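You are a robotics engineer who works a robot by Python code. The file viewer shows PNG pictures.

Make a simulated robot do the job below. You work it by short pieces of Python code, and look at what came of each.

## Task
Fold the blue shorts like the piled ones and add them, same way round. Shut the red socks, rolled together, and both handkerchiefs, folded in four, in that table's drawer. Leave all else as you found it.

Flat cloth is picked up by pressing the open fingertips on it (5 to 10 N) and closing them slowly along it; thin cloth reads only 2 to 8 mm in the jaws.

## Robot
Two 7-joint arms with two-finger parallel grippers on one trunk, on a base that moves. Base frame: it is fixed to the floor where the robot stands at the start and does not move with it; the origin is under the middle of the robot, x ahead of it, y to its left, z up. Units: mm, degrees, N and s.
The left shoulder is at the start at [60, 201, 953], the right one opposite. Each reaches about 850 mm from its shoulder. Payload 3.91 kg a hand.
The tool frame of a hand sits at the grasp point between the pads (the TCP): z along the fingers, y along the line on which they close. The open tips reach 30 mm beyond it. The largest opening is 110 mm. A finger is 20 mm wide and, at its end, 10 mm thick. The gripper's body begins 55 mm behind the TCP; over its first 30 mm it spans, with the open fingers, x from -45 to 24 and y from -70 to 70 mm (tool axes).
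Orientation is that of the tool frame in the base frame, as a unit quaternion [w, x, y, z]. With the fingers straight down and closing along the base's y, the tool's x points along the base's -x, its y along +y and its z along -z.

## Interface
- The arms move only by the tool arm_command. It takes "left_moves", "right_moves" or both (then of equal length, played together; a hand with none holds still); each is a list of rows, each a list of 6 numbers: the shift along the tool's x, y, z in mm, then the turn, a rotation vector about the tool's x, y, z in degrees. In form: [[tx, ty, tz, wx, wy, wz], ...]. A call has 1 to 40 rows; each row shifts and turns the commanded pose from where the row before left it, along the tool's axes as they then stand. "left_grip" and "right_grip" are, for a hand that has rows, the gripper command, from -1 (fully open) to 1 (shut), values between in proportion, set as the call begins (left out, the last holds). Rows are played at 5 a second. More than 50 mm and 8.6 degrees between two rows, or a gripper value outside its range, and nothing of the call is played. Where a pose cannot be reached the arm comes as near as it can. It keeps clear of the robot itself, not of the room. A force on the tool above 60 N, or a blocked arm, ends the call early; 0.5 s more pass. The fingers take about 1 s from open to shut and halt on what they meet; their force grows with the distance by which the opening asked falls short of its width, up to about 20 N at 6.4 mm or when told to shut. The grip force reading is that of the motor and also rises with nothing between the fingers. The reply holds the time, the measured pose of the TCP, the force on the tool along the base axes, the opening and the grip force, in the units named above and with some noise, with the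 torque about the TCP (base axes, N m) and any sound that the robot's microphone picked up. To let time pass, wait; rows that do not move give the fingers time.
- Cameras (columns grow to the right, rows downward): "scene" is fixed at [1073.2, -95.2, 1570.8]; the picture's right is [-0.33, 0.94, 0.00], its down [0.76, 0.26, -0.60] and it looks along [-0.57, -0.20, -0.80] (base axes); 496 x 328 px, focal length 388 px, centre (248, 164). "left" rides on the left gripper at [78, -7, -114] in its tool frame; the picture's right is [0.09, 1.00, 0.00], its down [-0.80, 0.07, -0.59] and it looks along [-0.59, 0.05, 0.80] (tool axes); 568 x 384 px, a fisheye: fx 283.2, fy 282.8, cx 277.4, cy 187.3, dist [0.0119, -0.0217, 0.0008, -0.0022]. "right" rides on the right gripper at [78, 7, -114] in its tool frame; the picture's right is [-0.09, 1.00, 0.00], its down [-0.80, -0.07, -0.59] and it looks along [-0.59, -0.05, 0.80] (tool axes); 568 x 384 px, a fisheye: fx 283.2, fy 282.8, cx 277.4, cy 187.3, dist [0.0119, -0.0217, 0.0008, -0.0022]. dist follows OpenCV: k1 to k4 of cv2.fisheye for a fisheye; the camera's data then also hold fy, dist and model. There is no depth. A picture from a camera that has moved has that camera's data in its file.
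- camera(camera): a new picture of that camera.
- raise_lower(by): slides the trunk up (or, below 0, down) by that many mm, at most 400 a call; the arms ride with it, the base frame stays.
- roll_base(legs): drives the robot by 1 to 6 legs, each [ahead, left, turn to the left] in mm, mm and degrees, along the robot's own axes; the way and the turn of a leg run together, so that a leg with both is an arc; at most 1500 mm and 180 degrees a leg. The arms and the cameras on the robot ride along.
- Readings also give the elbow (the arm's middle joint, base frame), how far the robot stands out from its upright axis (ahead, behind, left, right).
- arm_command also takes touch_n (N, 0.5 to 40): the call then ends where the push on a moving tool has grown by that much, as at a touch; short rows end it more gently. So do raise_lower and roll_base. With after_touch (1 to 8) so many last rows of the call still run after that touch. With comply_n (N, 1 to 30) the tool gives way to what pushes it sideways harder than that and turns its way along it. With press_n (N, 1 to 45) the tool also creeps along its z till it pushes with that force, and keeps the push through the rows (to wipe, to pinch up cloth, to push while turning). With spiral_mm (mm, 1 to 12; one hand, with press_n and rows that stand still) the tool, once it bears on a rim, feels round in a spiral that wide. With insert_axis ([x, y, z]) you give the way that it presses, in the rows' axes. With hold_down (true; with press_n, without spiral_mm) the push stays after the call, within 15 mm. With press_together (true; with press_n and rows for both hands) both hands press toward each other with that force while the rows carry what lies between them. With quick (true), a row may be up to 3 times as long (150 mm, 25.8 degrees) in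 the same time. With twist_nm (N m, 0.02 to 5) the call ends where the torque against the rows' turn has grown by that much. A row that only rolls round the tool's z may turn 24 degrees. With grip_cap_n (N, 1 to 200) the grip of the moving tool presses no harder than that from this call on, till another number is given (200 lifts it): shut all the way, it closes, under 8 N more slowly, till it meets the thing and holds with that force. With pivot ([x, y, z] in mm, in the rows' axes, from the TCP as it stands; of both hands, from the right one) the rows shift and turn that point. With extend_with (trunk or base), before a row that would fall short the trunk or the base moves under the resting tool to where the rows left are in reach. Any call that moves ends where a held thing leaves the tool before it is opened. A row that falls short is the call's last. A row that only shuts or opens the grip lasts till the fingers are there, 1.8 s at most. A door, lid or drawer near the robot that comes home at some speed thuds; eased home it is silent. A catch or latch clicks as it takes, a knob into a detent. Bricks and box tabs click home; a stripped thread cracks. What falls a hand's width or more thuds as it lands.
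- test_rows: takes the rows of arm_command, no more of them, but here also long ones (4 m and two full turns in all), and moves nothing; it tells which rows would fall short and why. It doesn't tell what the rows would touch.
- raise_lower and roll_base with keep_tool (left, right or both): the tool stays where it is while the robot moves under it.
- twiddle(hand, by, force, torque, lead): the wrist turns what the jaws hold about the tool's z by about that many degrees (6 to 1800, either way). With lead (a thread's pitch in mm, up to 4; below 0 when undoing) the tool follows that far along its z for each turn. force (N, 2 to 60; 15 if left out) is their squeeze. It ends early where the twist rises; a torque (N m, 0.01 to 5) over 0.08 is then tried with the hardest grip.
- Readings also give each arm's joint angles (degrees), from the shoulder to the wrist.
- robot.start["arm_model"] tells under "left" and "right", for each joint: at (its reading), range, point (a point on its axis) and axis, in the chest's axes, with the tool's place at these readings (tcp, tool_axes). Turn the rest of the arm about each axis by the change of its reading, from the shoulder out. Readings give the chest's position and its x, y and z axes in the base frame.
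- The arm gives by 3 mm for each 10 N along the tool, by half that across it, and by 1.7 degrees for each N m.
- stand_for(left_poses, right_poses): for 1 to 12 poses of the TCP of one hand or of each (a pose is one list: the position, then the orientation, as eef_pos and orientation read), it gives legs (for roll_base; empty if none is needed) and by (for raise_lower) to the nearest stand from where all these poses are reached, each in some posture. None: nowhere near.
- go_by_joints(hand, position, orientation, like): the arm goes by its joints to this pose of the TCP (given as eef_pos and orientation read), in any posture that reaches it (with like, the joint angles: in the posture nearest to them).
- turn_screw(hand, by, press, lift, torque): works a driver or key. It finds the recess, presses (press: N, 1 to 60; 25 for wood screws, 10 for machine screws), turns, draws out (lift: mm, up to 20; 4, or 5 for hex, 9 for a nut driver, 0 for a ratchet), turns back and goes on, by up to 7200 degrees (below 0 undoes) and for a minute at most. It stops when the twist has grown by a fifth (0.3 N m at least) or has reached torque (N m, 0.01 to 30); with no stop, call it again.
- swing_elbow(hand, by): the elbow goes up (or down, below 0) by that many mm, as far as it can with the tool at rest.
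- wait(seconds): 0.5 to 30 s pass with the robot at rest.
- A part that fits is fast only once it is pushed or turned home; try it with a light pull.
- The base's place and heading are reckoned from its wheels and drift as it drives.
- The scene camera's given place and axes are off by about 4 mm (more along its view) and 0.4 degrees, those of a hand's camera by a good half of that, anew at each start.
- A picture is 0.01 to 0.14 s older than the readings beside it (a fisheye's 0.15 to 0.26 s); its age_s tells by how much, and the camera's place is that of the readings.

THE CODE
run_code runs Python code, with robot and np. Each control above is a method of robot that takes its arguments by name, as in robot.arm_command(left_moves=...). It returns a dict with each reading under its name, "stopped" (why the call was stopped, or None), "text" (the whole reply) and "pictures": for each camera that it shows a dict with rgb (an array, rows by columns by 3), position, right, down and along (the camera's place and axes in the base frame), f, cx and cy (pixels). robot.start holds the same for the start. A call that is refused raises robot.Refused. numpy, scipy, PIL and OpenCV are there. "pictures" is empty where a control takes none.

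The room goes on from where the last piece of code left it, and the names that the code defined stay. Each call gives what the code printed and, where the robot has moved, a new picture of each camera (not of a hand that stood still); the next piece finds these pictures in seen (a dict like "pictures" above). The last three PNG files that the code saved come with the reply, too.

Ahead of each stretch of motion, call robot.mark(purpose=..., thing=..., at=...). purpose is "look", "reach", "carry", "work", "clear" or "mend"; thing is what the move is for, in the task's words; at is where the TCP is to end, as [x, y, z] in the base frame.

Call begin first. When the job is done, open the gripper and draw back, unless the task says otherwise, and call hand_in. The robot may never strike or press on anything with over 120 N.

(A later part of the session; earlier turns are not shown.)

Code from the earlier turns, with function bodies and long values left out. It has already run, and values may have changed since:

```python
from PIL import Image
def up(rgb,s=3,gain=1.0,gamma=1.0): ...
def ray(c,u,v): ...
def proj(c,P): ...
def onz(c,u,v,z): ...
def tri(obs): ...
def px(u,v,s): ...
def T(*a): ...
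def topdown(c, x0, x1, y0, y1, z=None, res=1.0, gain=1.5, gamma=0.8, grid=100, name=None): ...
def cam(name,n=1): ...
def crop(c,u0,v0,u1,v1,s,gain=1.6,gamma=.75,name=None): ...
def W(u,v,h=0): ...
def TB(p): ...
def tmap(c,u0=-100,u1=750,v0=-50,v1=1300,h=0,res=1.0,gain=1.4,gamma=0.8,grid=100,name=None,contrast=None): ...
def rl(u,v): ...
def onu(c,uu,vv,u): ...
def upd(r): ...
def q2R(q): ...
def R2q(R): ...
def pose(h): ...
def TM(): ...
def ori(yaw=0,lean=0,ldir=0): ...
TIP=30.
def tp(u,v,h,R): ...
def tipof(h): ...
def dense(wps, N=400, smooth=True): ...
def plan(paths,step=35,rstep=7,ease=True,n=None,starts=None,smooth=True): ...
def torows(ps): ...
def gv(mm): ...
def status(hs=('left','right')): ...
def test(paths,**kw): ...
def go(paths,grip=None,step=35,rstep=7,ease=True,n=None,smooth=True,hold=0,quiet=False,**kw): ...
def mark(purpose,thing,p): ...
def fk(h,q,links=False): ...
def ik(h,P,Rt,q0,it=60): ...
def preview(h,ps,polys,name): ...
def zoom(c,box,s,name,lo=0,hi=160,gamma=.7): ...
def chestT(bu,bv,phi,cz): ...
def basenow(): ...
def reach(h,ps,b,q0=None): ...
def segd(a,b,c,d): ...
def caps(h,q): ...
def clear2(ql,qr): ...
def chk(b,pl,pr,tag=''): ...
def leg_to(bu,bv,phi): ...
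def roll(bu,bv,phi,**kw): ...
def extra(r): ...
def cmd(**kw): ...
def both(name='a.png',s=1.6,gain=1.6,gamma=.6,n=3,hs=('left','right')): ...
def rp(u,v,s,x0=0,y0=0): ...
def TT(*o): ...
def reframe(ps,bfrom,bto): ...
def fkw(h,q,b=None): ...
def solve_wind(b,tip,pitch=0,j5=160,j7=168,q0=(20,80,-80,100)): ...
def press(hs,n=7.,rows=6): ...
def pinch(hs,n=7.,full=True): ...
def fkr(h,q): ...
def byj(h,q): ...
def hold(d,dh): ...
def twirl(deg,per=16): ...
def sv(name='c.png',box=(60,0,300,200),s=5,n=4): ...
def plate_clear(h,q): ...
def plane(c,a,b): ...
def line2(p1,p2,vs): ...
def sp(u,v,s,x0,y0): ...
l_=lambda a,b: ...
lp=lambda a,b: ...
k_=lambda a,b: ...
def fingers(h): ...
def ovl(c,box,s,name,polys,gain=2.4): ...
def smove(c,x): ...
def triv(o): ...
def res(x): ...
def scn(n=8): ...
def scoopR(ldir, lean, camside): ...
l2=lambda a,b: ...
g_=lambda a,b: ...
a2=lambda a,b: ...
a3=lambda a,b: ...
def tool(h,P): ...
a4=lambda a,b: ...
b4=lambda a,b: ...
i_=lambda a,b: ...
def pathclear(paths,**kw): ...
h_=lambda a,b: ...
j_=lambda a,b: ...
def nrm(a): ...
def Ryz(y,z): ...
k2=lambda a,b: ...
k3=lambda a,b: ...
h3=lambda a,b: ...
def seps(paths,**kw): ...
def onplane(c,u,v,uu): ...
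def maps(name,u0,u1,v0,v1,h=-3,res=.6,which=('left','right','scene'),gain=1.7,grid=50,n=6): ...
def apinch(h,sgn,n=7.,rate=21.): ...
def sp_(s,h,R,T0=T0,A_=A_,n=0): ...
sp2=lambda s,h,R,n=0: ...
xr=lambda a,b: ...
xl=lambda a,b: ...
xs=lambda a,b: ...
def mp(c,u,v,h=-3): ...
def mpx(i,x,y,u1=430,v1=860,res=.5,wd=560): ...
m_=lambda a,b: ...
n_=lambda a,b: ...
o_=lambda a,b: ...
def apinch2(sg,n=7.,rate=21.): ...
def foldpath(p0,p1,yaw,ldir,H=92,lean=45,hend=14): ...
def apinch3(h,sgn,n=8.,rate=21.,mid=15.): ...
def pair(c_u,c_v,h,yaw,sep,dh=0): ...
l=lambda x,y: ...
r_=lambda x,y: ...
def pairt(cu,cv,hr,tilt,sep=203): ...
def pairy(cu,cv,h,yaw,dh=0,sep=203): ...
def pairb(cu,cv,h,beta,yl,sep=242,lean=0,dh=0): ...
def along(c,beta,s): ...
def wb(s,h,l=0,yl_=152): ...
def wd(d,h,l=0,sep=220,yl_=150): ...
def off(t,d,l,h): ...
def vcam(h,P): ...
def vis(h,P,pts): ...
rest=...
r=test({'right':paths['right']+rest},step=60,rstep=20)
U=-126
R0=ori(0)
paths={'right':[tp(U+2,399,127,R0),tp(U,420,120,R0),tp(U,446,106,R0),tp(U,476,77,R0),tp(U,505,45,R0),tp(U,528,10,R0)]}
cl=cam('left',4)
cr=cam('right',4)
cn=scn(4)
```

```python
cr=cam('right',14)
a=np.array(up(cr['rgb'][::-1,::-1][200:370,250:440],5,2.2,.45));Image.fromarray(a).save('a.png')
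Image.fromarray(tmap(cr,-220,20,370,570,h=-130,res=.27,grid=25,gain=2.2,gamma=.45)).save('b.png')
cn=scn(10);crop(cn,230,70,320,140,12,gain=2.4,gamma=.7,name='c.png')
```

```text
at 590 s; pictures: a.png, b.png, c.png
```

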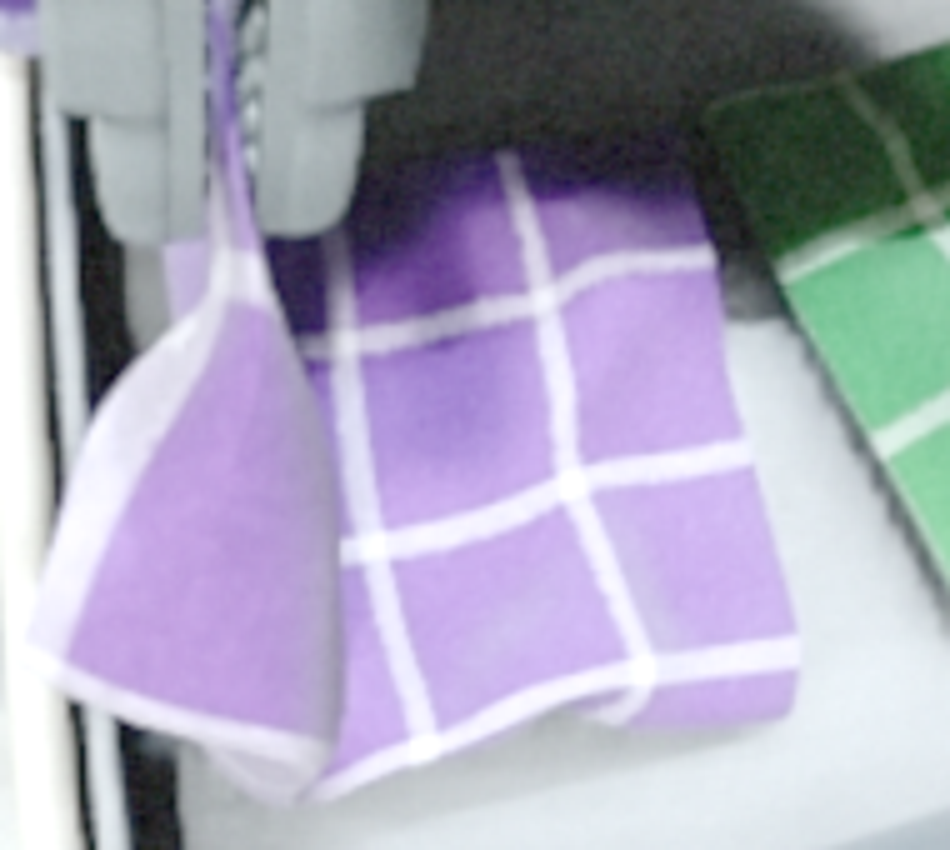

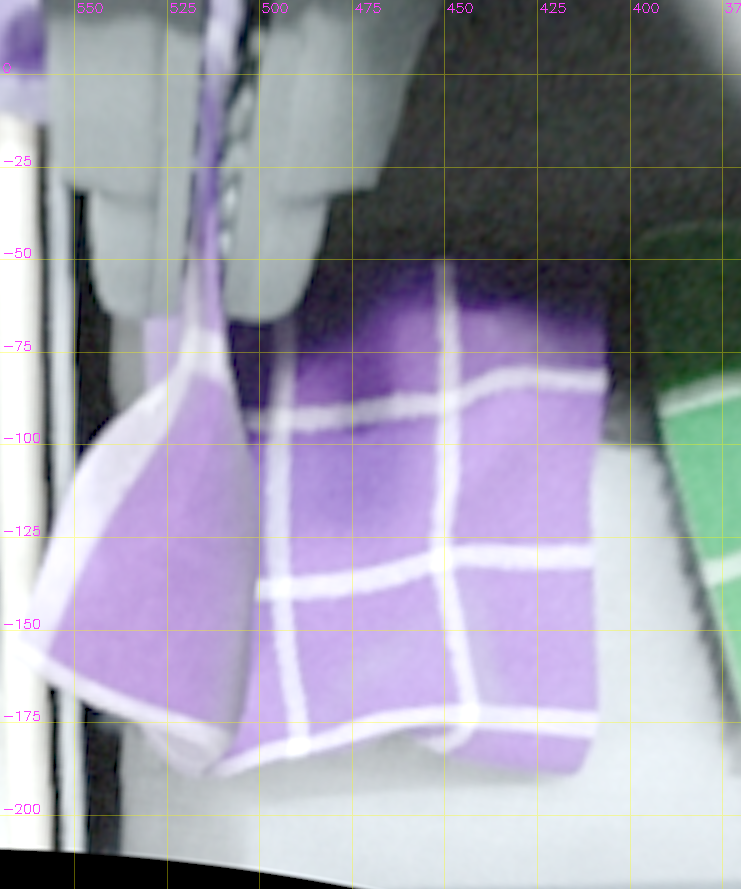

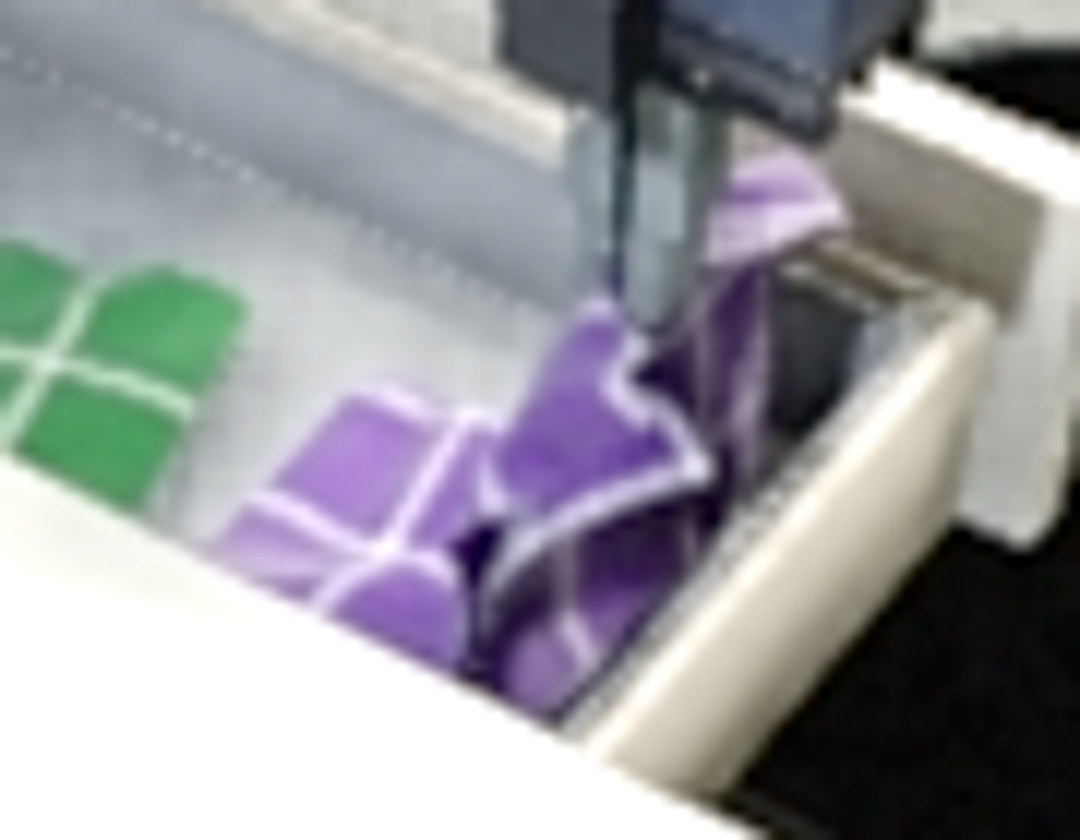

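```python
U=-121
wp=[(531,-7,0),(512,-20,6),(483,-36,16),(456,-61,26),(438,-92,33),(431,-114,36)]
paths={'right':[tp(U-(3 if i==0 else 0),v,h,ori(0,l,90)) for i,(v,h,l) in enumerate(wp)]}
mark('work','purple handkerchief',paths['right'][-1][0])
go(paths,step=12,rstep=4)
cl=cam('left',5);cr=cam('right',8);cn=scn(5)
Image.fromarray(np.hstack([tmap(c,-250,20,330,570,h=-124,res=.42,grid=25,gain=2.2,gamma=.6) for c in (cl,cr,cn)])).save('a.png')
Image.fromarray(np.array(up(cr['rgb'][::-1,::-1][150:384,100:480],3.5,2.2,.5))).save('b.png');crop(cn,210,50,330,140,10,gain=2.4,gamma=.7,name='c.png')
```

```text
right tip [-121.   430.2 -113.3] F [1.2, -1.1, -0.8] gap 3.9 grip 20.3 q [  9.  86.   1.  66.  28.  33. -32.]
  t 594.2 base [-266.6, -171.0, -15.7] chest z 1134.4
at 594 s; pictures: scene, right, a.png, b.png, c.png
```

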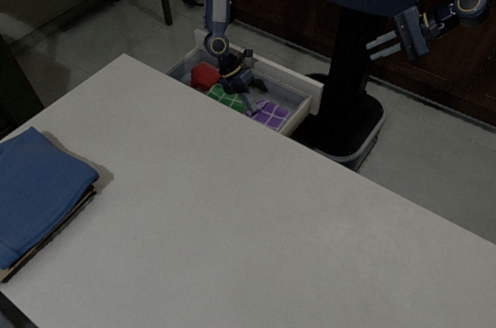

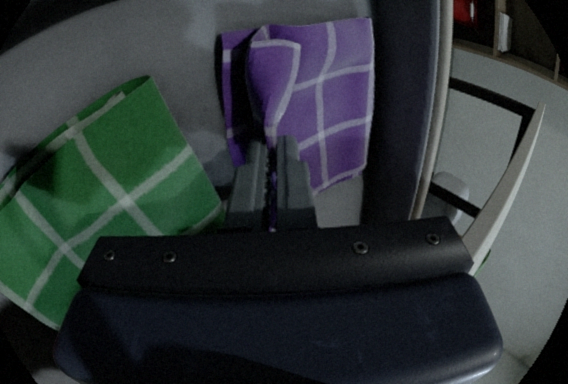

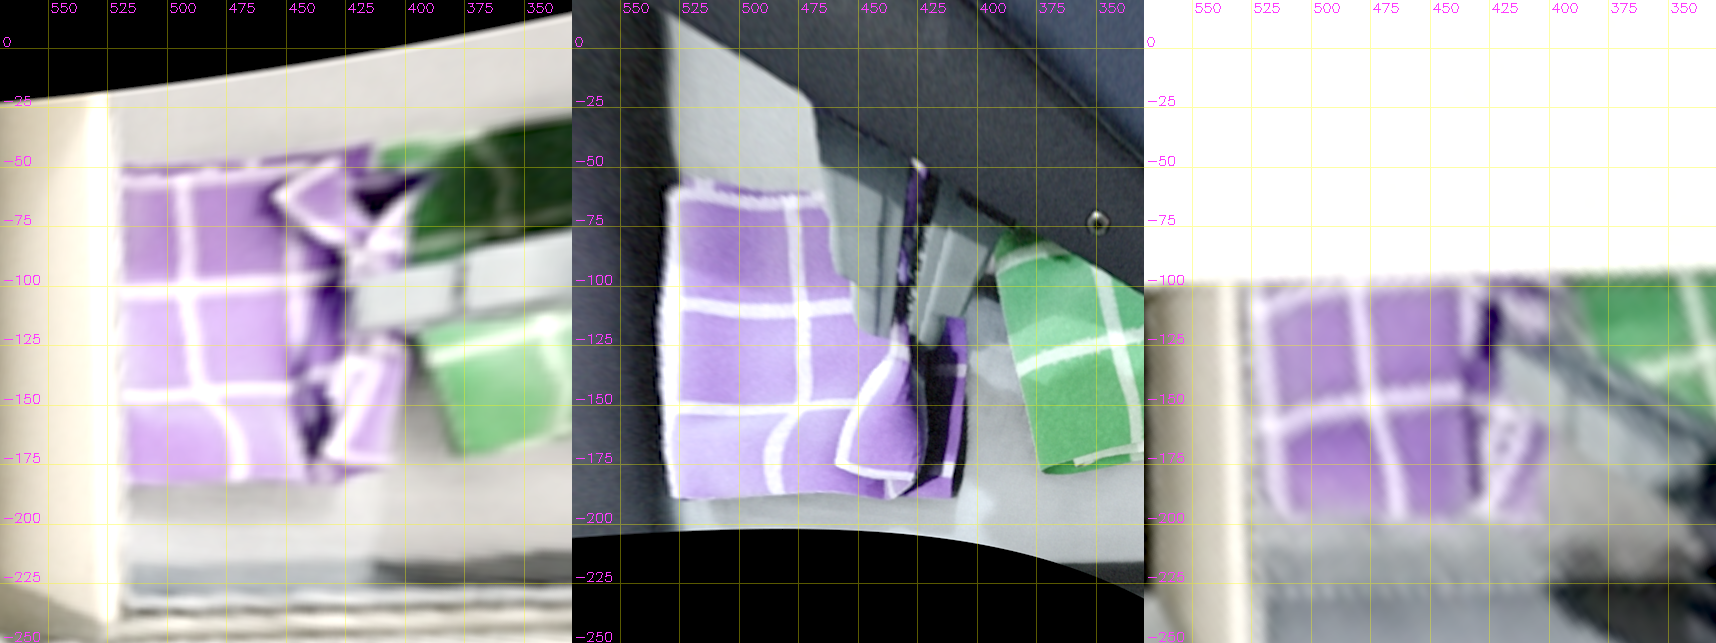

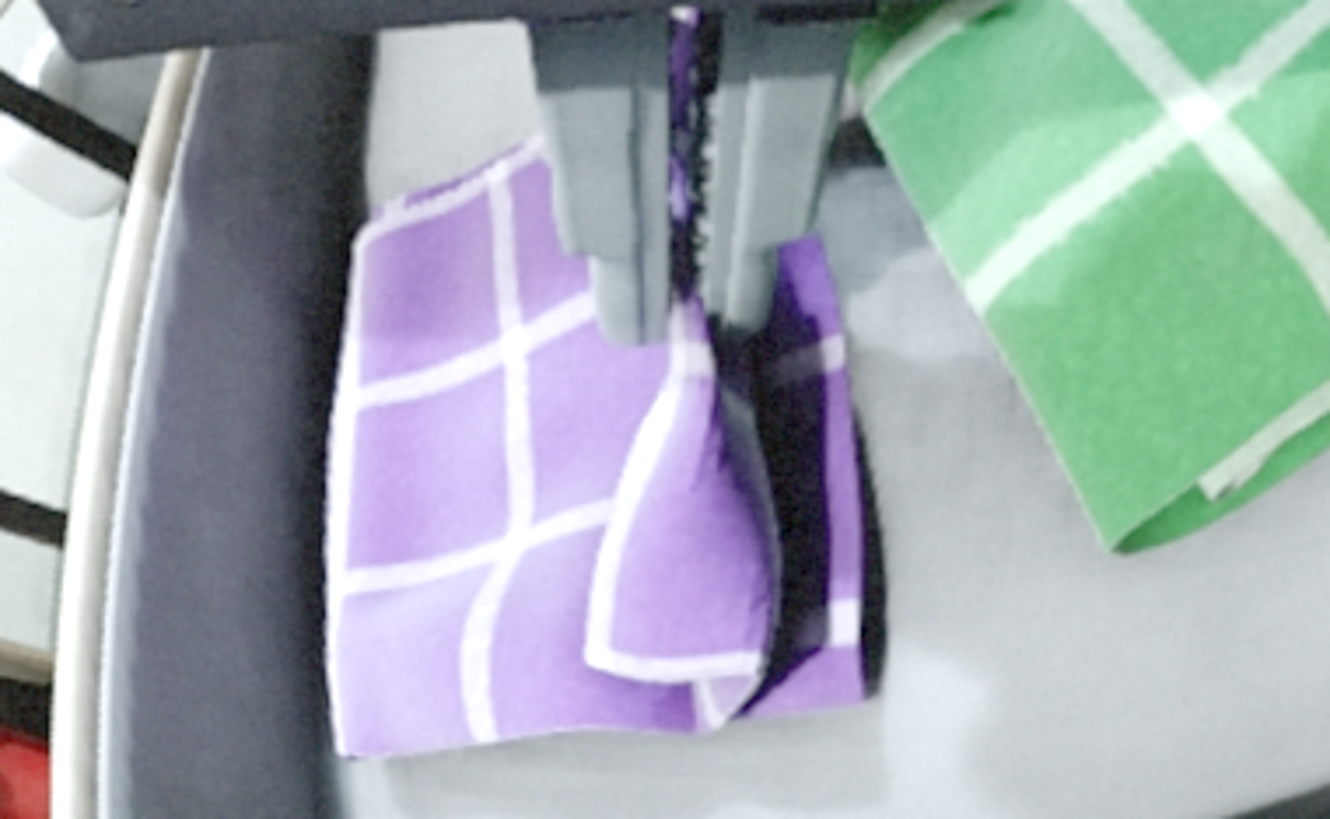

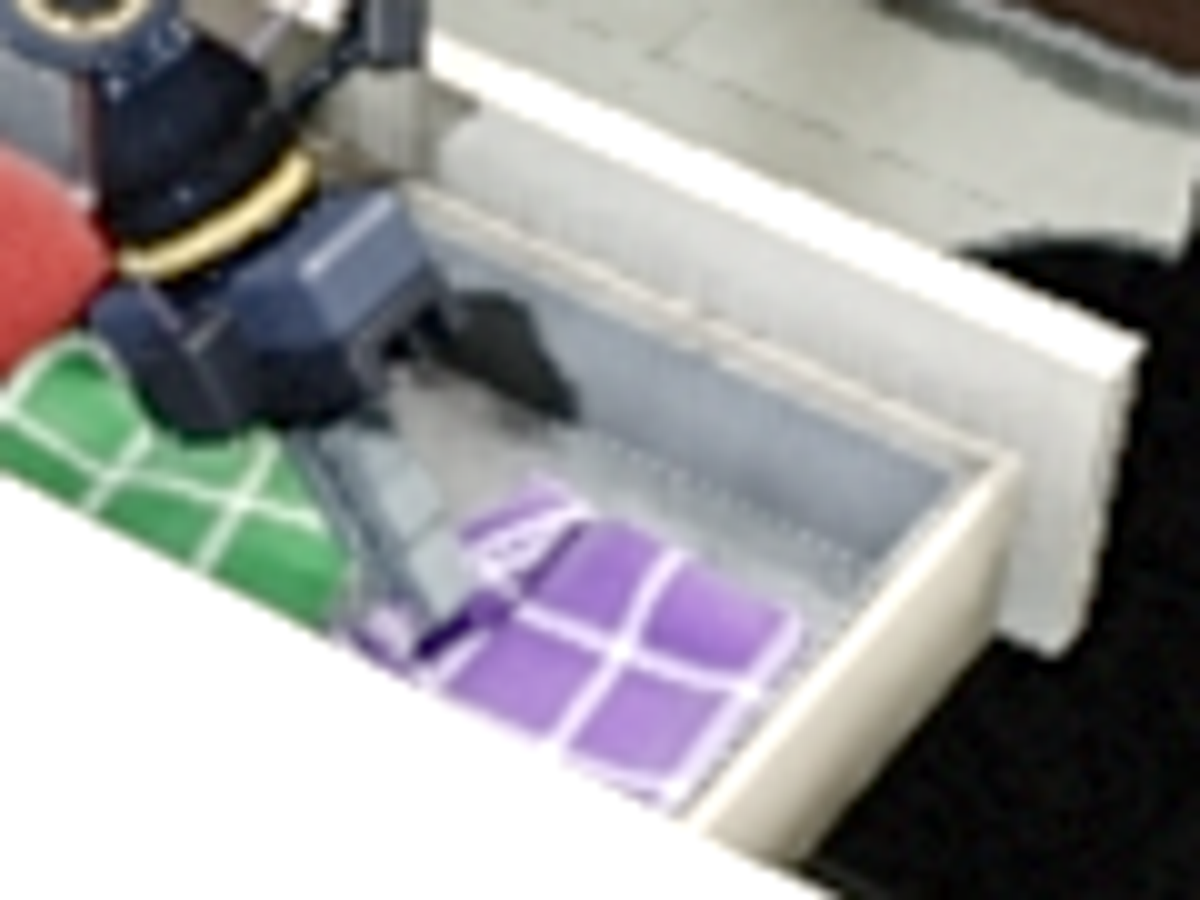

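```python
R36=ori(0,36,90)
mark('clear','purple handkerchief',tp(U,380,-70,R36)[0])
go({'right':[tp(U,430,-117,R36)]},n=2,hold=3,grip={'right':17},grip_cap_n=200,quiet=True)
go({'right':[tp(U,412,-117,R36),tp(U,394,-111,R36),tp(U,382,-95,R36),tp(U,380,-70,R36)]},step=9)
cl=cam('left',5);cr=cam('right',8);cn=scn(5)
Image.fromarray(np.hstack([tmap(c,-250,20,330,570,h=-124,res=.42,grid=25,gain=2.2,gamma=.6) for c in (cl,cr,cn)])).save('a.png')
Image.fromarray(np.array(up(cr['rgb'][::-1,::-1][150:384,100:480],3.5,2.2,.5))).save('b.png');crop(cn,210,50,330,140,10,gain=2.4,gamma=.7,name='c.png')
```

```text
right tip [-121.3  379.3  -70.4] F [1.3, -1.0, -0.9] gap 16.9 grip 0.0 q [ 13.  78.   0.  71.  26.  38. -34.]
  t 597.8 base [-266.6, -171.0, -15.7] chest z 1134.4
at 598 s; pictures: scene, right, a.png, b.png, c.png
```

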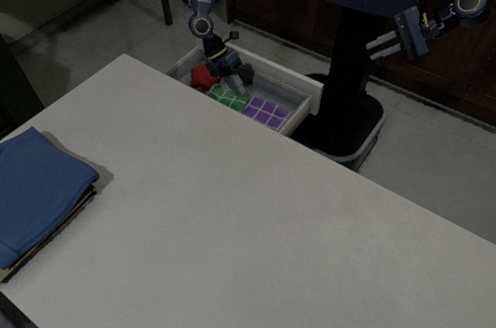

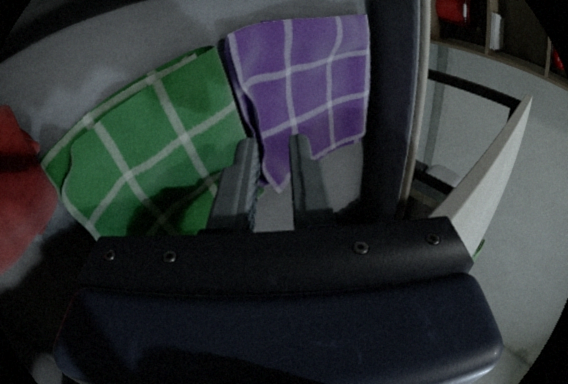

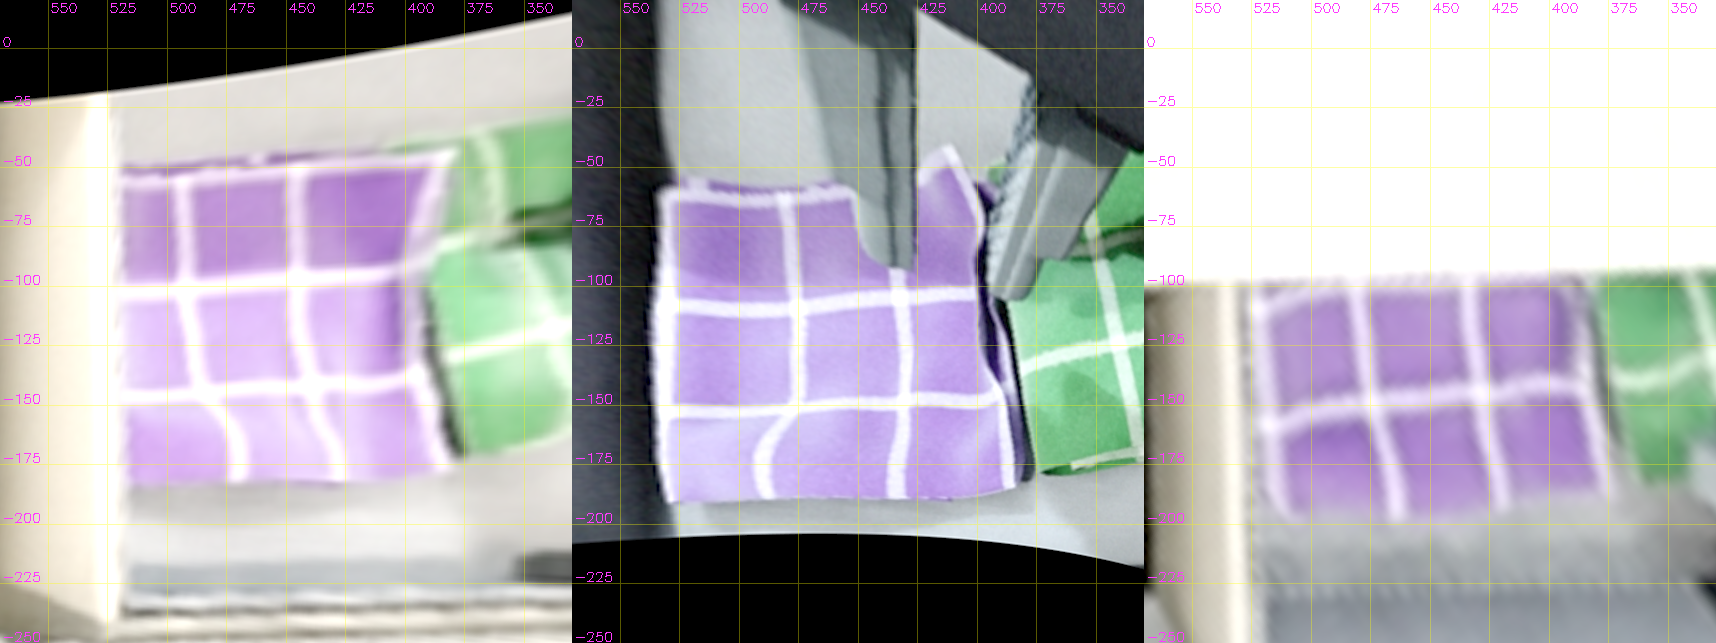

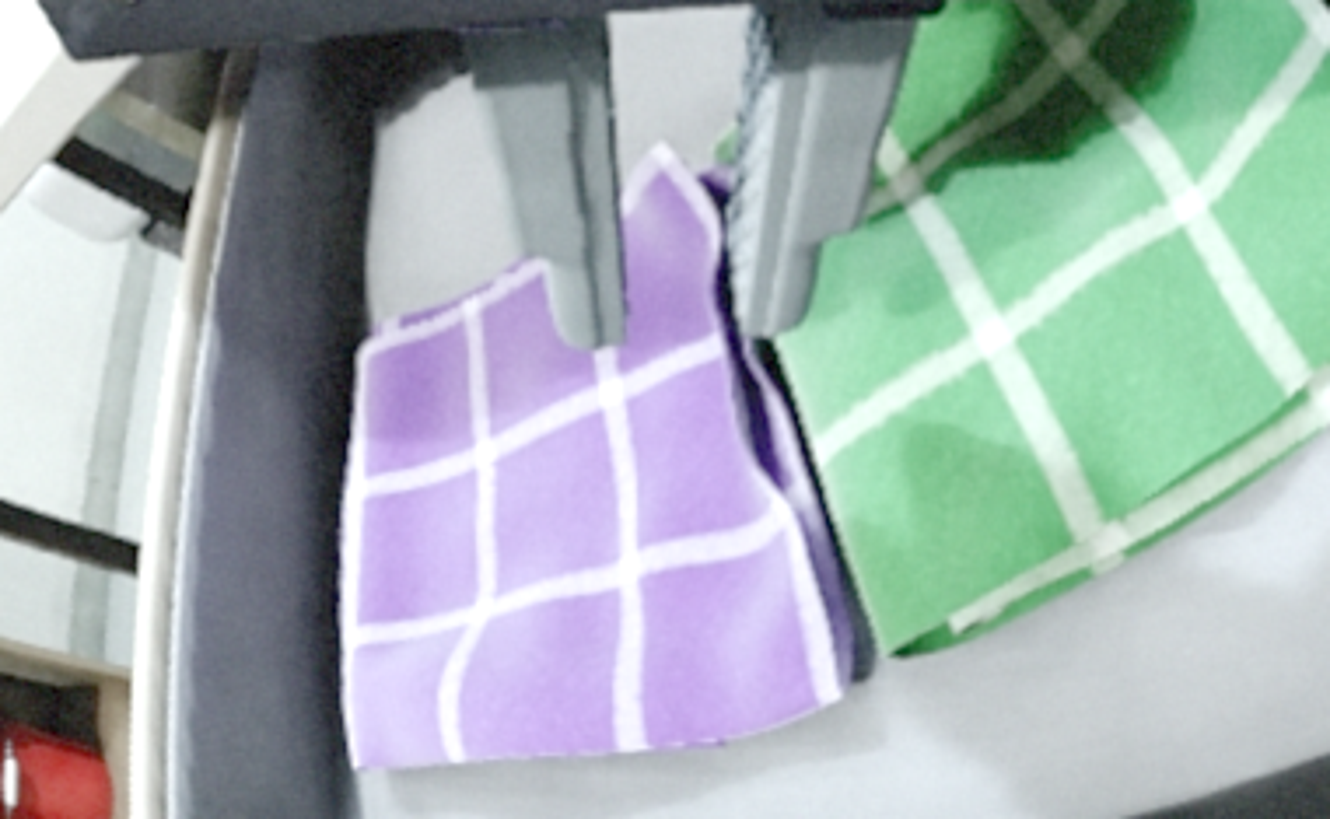

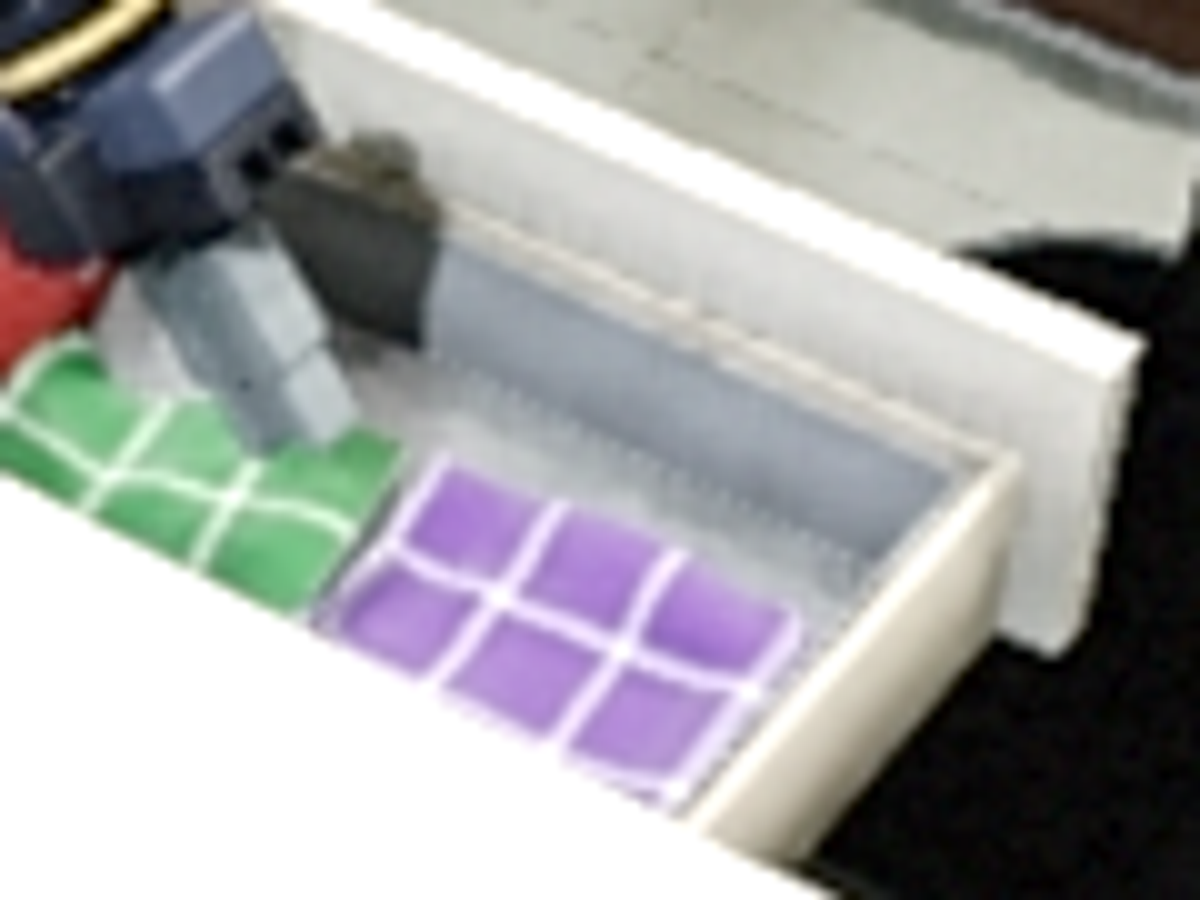

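```python
def mp(c,u,v,h=-124): return (c,*proj(c,W(u,v,h)))
for nm,a,b in (('purple far corner',(-43,379),(-41.5,412.5)),('purple near corner',(-176,381),(-185,385)),('stripe1 end',(-93,398),(-102,400)),('stripe2 end',(-138,394),(-147,391)),('mid cross',(-143,442),(-149,430)),('mid cross2',(-146,487),(-151,477))):
    print(nm,end=' ');TT(mp(cl,*a),mp(cr,*b))
Image.fromarray(np.hstack([tmap(c,-240,20,130,430,h=-120,res=.5,grid=25,gain=2.2,gamma=.6) for c in (cl,cr,cn)])).save('a.png')
Image.fromarray(np.array(up(cr['rgb'][::-1,::-1][130:384,300:568],4,2.4,.5))).save('b.png')
Image.fromarray(np.array(up(cl['rgb'][::-1,::-1][270:384,190:360],8,1.8,.7))).save('c.png')
```

```text
purple far corner [ -54.4  401.2 -106. ] [2.5, 2.5]
purple near corner [-180.8  384.2 -121.5] [4.4, 4.4]
stripe1 end [ -97.3  400.5 -123.9] [4.1, 4.1]
stripe2 end [-141.8  392.7 -126.5] [4.3, 4.3]
mid cross [-144.1  435.9 -131.2] [2.7, 2.7]
mid cross2 [-147.2  483.  -129.4] [2.3, 2.3]
at 598 s; pictures: a.png, b.png, c.png
```

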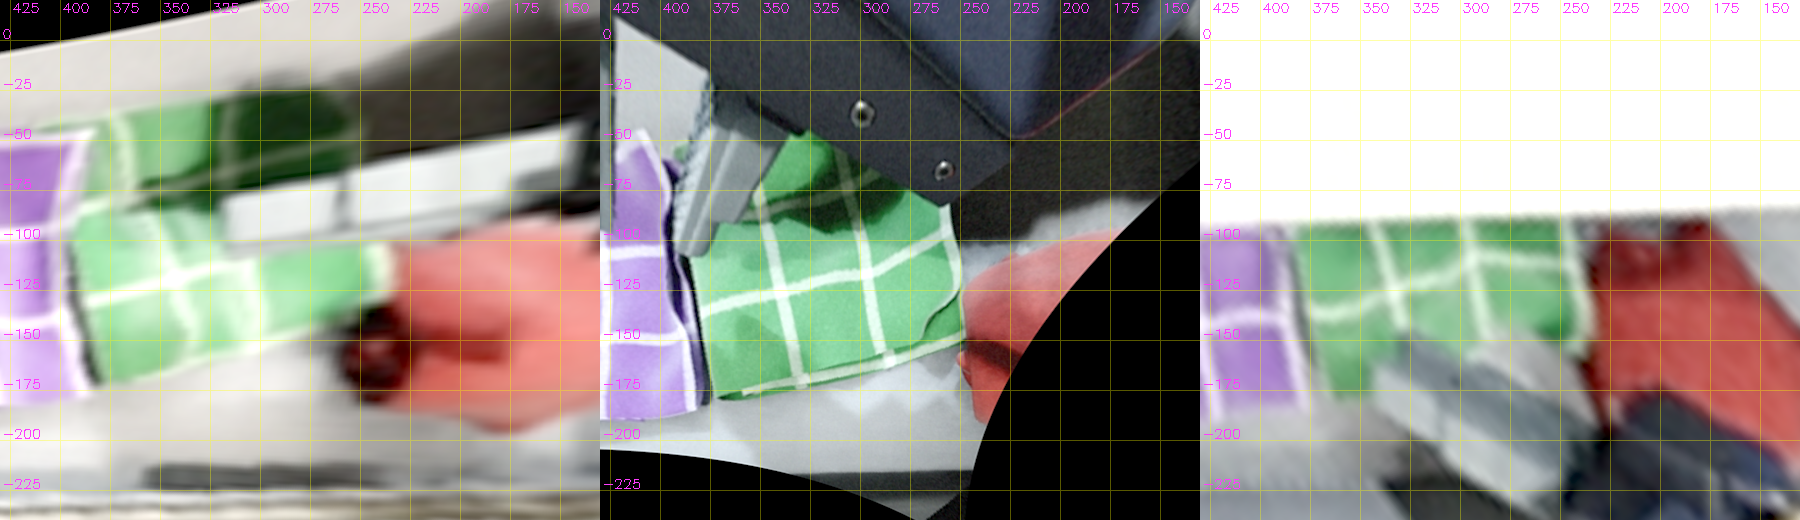

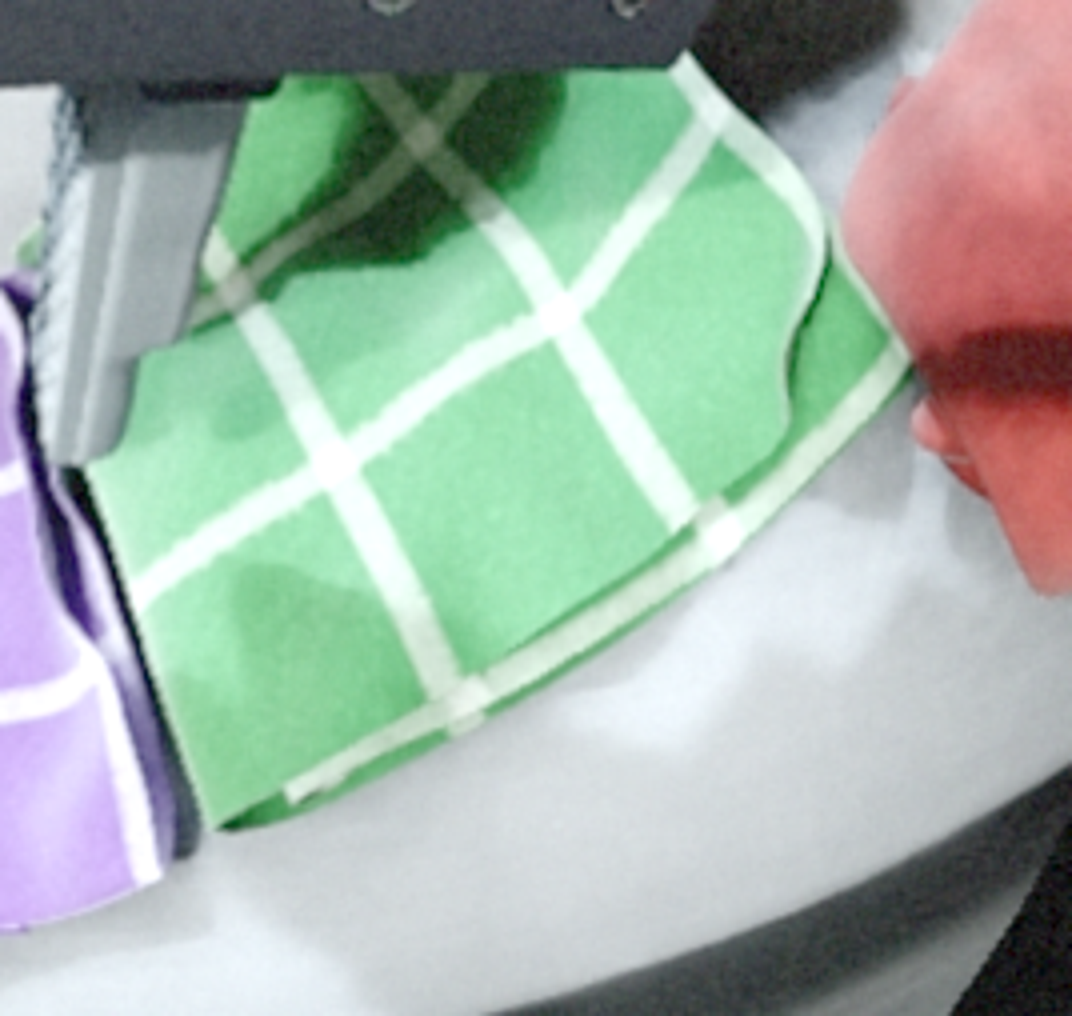

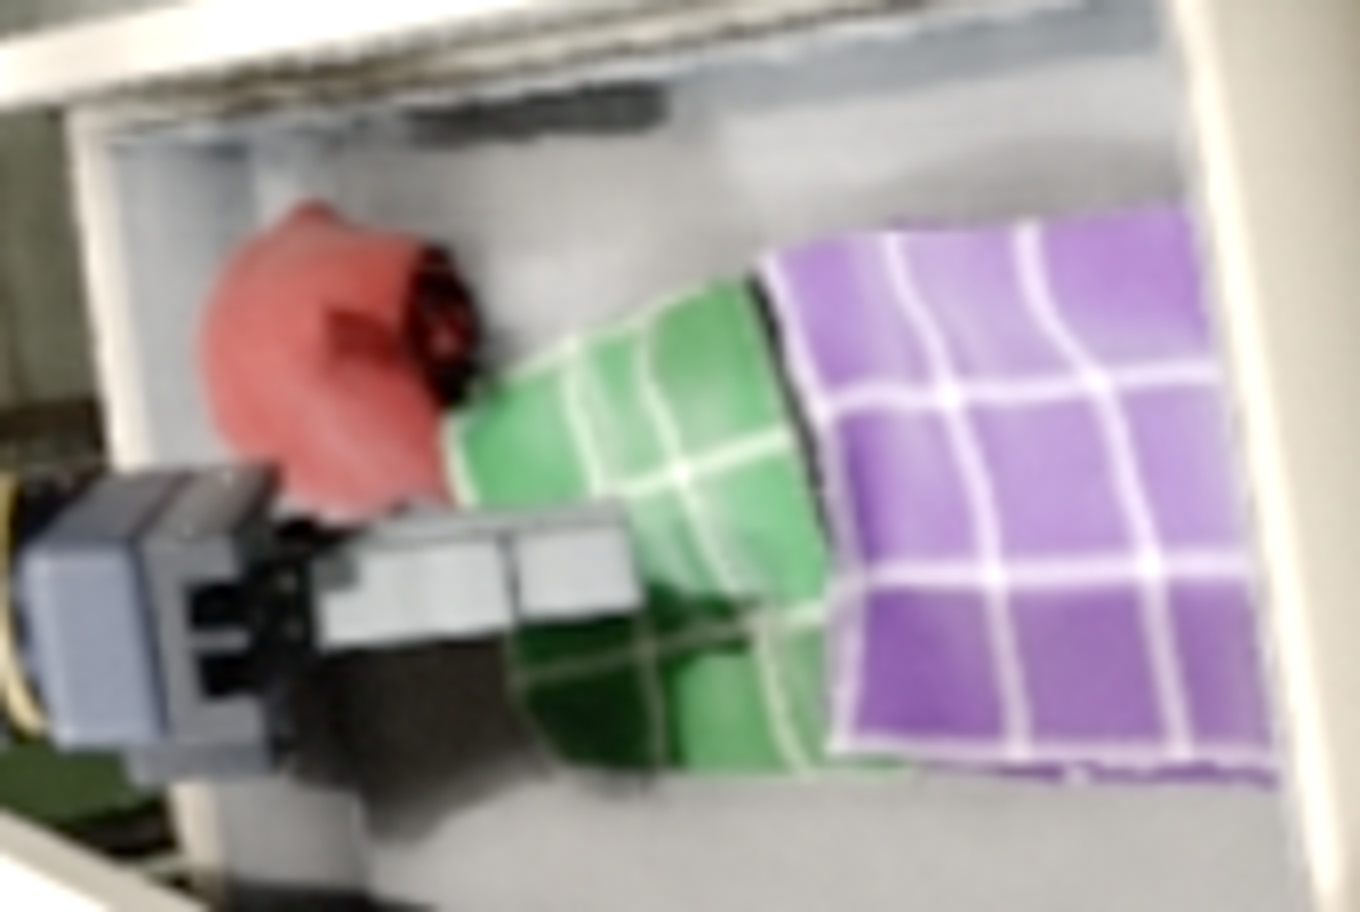

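```python
print([TB(np.array(c['position'])).round() for c in (cl,cr,cn)])
TT(mp(cl,-131,238,-120),mp(cr,-124,251,-120),mp(cn,-160,236,-120))
TT(mp(cl,-131,238,-120),mp(cn,-160,236,-120))
TT(mp(cr,-124,251,-120),mp(cn,-160,236,-120))
print('green crosses');TT(mp(cl,-124,343,-120),mp(cr,-128,339,-120),mp(cn,-128,333,-120));TT(mp(cr,-118,297,-120),mp(cn,-111,293,-120))
crop(cn,195,65,260,115,16,gain=2.4,gamma=.8,name='a.png')
Image.fromarray(np.array(up(cl['rgb'][::-1,::-1][295:355,230:300],16,1.6,.9))).save('b.png')
```

```text
[array([-232.,  811.,  264.]), array([-198.,  299.,   50.]), array([598., 941., 780.])]
[-135.9  258.5  -98.5] [6.5, 2.6, 5.5]
[-137.2  258.4  -99.8] [5.8, 5.8]
[-136.2  258.6  -91.7] [0.4, 0.4]
green crosses
[-125.7  338.  -120.2] [3.8, 2.4, 4.3]
[-114.5  294.1 -123.2] [3.4, 3.4]
at 598 s; pictures: a.png, b.png
```

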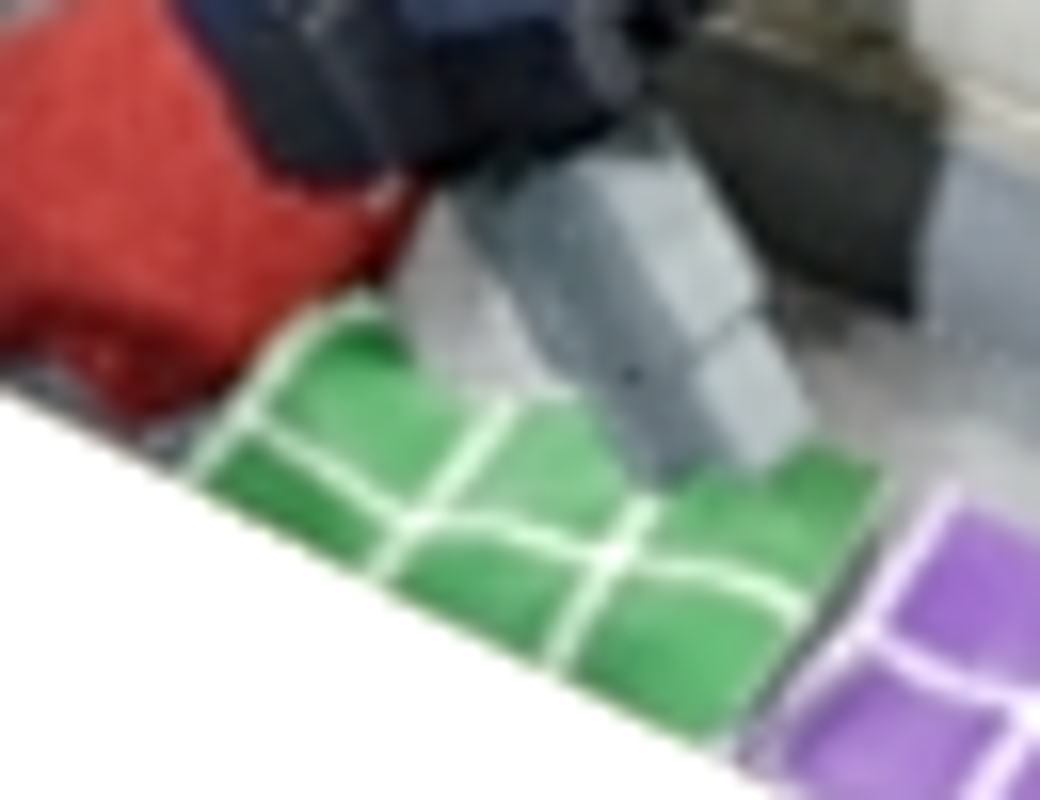

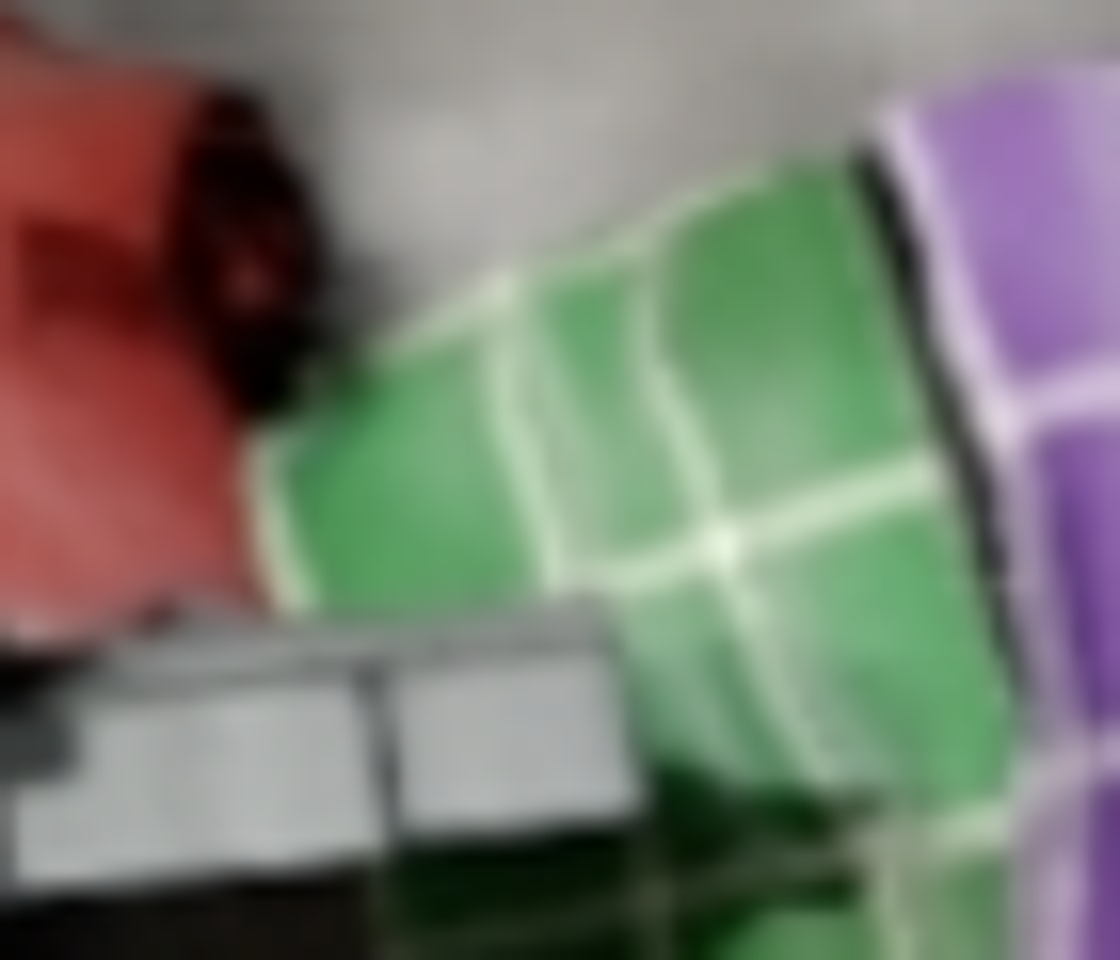

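```python
status()
Ra=ori(0,22,15);Rb=ori(0,20,-120)
P=[tp(-100,428,-90,ori(0,27,55)),tp(-82,438,-117,Ra),tp(-66,414,-123,Ra),tp(-55,395,-122,Ra),tp(-62,378,-100,ori(0,20,5)),
   tp(-102,322,-94,ori(0,12,-65)),tp(-125,294,-115,Rb),tp(-138,274,-122,Rb),tp(-145,262,-123,Rb)]
P2=[tp(-143,270,-98,Rb),tp(-140,320,-45,ori(0,8,-120))]
pl=plan({'right':P},12,5,True,None,smooth=True)['right']
print(len(pl));print(np.array([TB(p+R[:,2]*TIP) for p,R in pl]).round(0).tolist())
r=test({'right':P+P2},step=30,rstep=10)
```

```text
left tip [-254.3  695.6  149.6] F [-0.3, 0.4, -0.6] gap 18.2 grip 0.1 q [ 68.  37.  40. 119.  24.  31. 117.]
  right tip [-121.3  379.3  -70.4] F [1.3, -1.0, -0.9] gap 16.9 grip 0.0 q [ 13.  78.   0.  71.  26.  38. -34.]
  t 597.8 base [-266.6, -171.0, -15.7] chest z 1134.4
29
[[-121.0, 379.0, -70.0], [-120.0, 385.0, -71.0], [-117.0, 396.0, -74.0], [-113.0, 406.0, -77.0], [-108.0, 416.0, -82.0], [-103.0, 424.0, -87.0], [-98.0, 430.0, -93.0], [-93.0, 435.0, -102.0], [-88.0, 438.0, -111.0], [-82.0, 438.0, -117.0], [-74.0, 429.0, -121.0], [-69.0, 419.0, -123.0], [-62.0, 409.0, -123.0], [-56.0, 399.0, -122.0], [-56.0, 389.0, -117.0], [-59.0, 384.0, -106.0], [-64.0, 375.0, -99.0], [-72.0, 363.0, -97.0], [-80.0, 352.0, -96.0], [-88.0, 341.0, -95.0], [-96.0, 330.0, -94.0], [-104.0, 319.0, -94.0], [-111.0, 311.0, -100.0], [-118.0, 303.0, -109.0], [-125.0, 294.0, -115.0], [-131.0, 285.0, -119.0], [-137.0, 275.0, -122.0], [-143.0, 266.0, -123.0], [-145.0, 262.0, -123.0]]
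every row is in reach
at 598 s; pictures: scene
```

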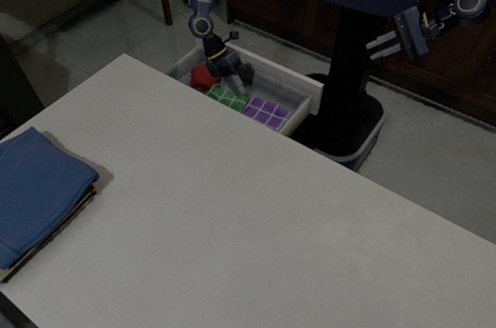

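```python
mark('work','purple handkerchief',P[3][0])
go({'right':P[:5]+[tp(-102,325,-88,ori(0,12,-65))]},step=13,rstep=5,grip={'right':2})
cl=cam('left',5);cr=cam('right',8);cn=scn(5)
Image.fromarray(np.hstack([tmap(c,-240,20,190,560,h=-122,res=.6,grid=25,gain=2.2,gamma=.6) for c in (cl,cr,cn)])).save('a.png')
Image.fromarray(np.array(up(cr['rgb'][::-1,::-1][150:384,60:500],3.5,2.4,.5))).save('b.png')
Image.fromarray(np.array(up(cl['rgb'][::-1,::-1][270:384,190:360],8,1.8,.7))).save('c.png')
```

```text
right tip [-102.2  325.2  -87.3] F [0.2, -0.6, 0.1] gap 0.0 grip 15.8 q [-30.  92. -48.  72.  36.  32.  -6.]
  t 602.4 base [-266.6, -171.0, -15.7] chest z 1135.3
at 602 s; pictures: scene, right, a.png, b.png, c.png
```

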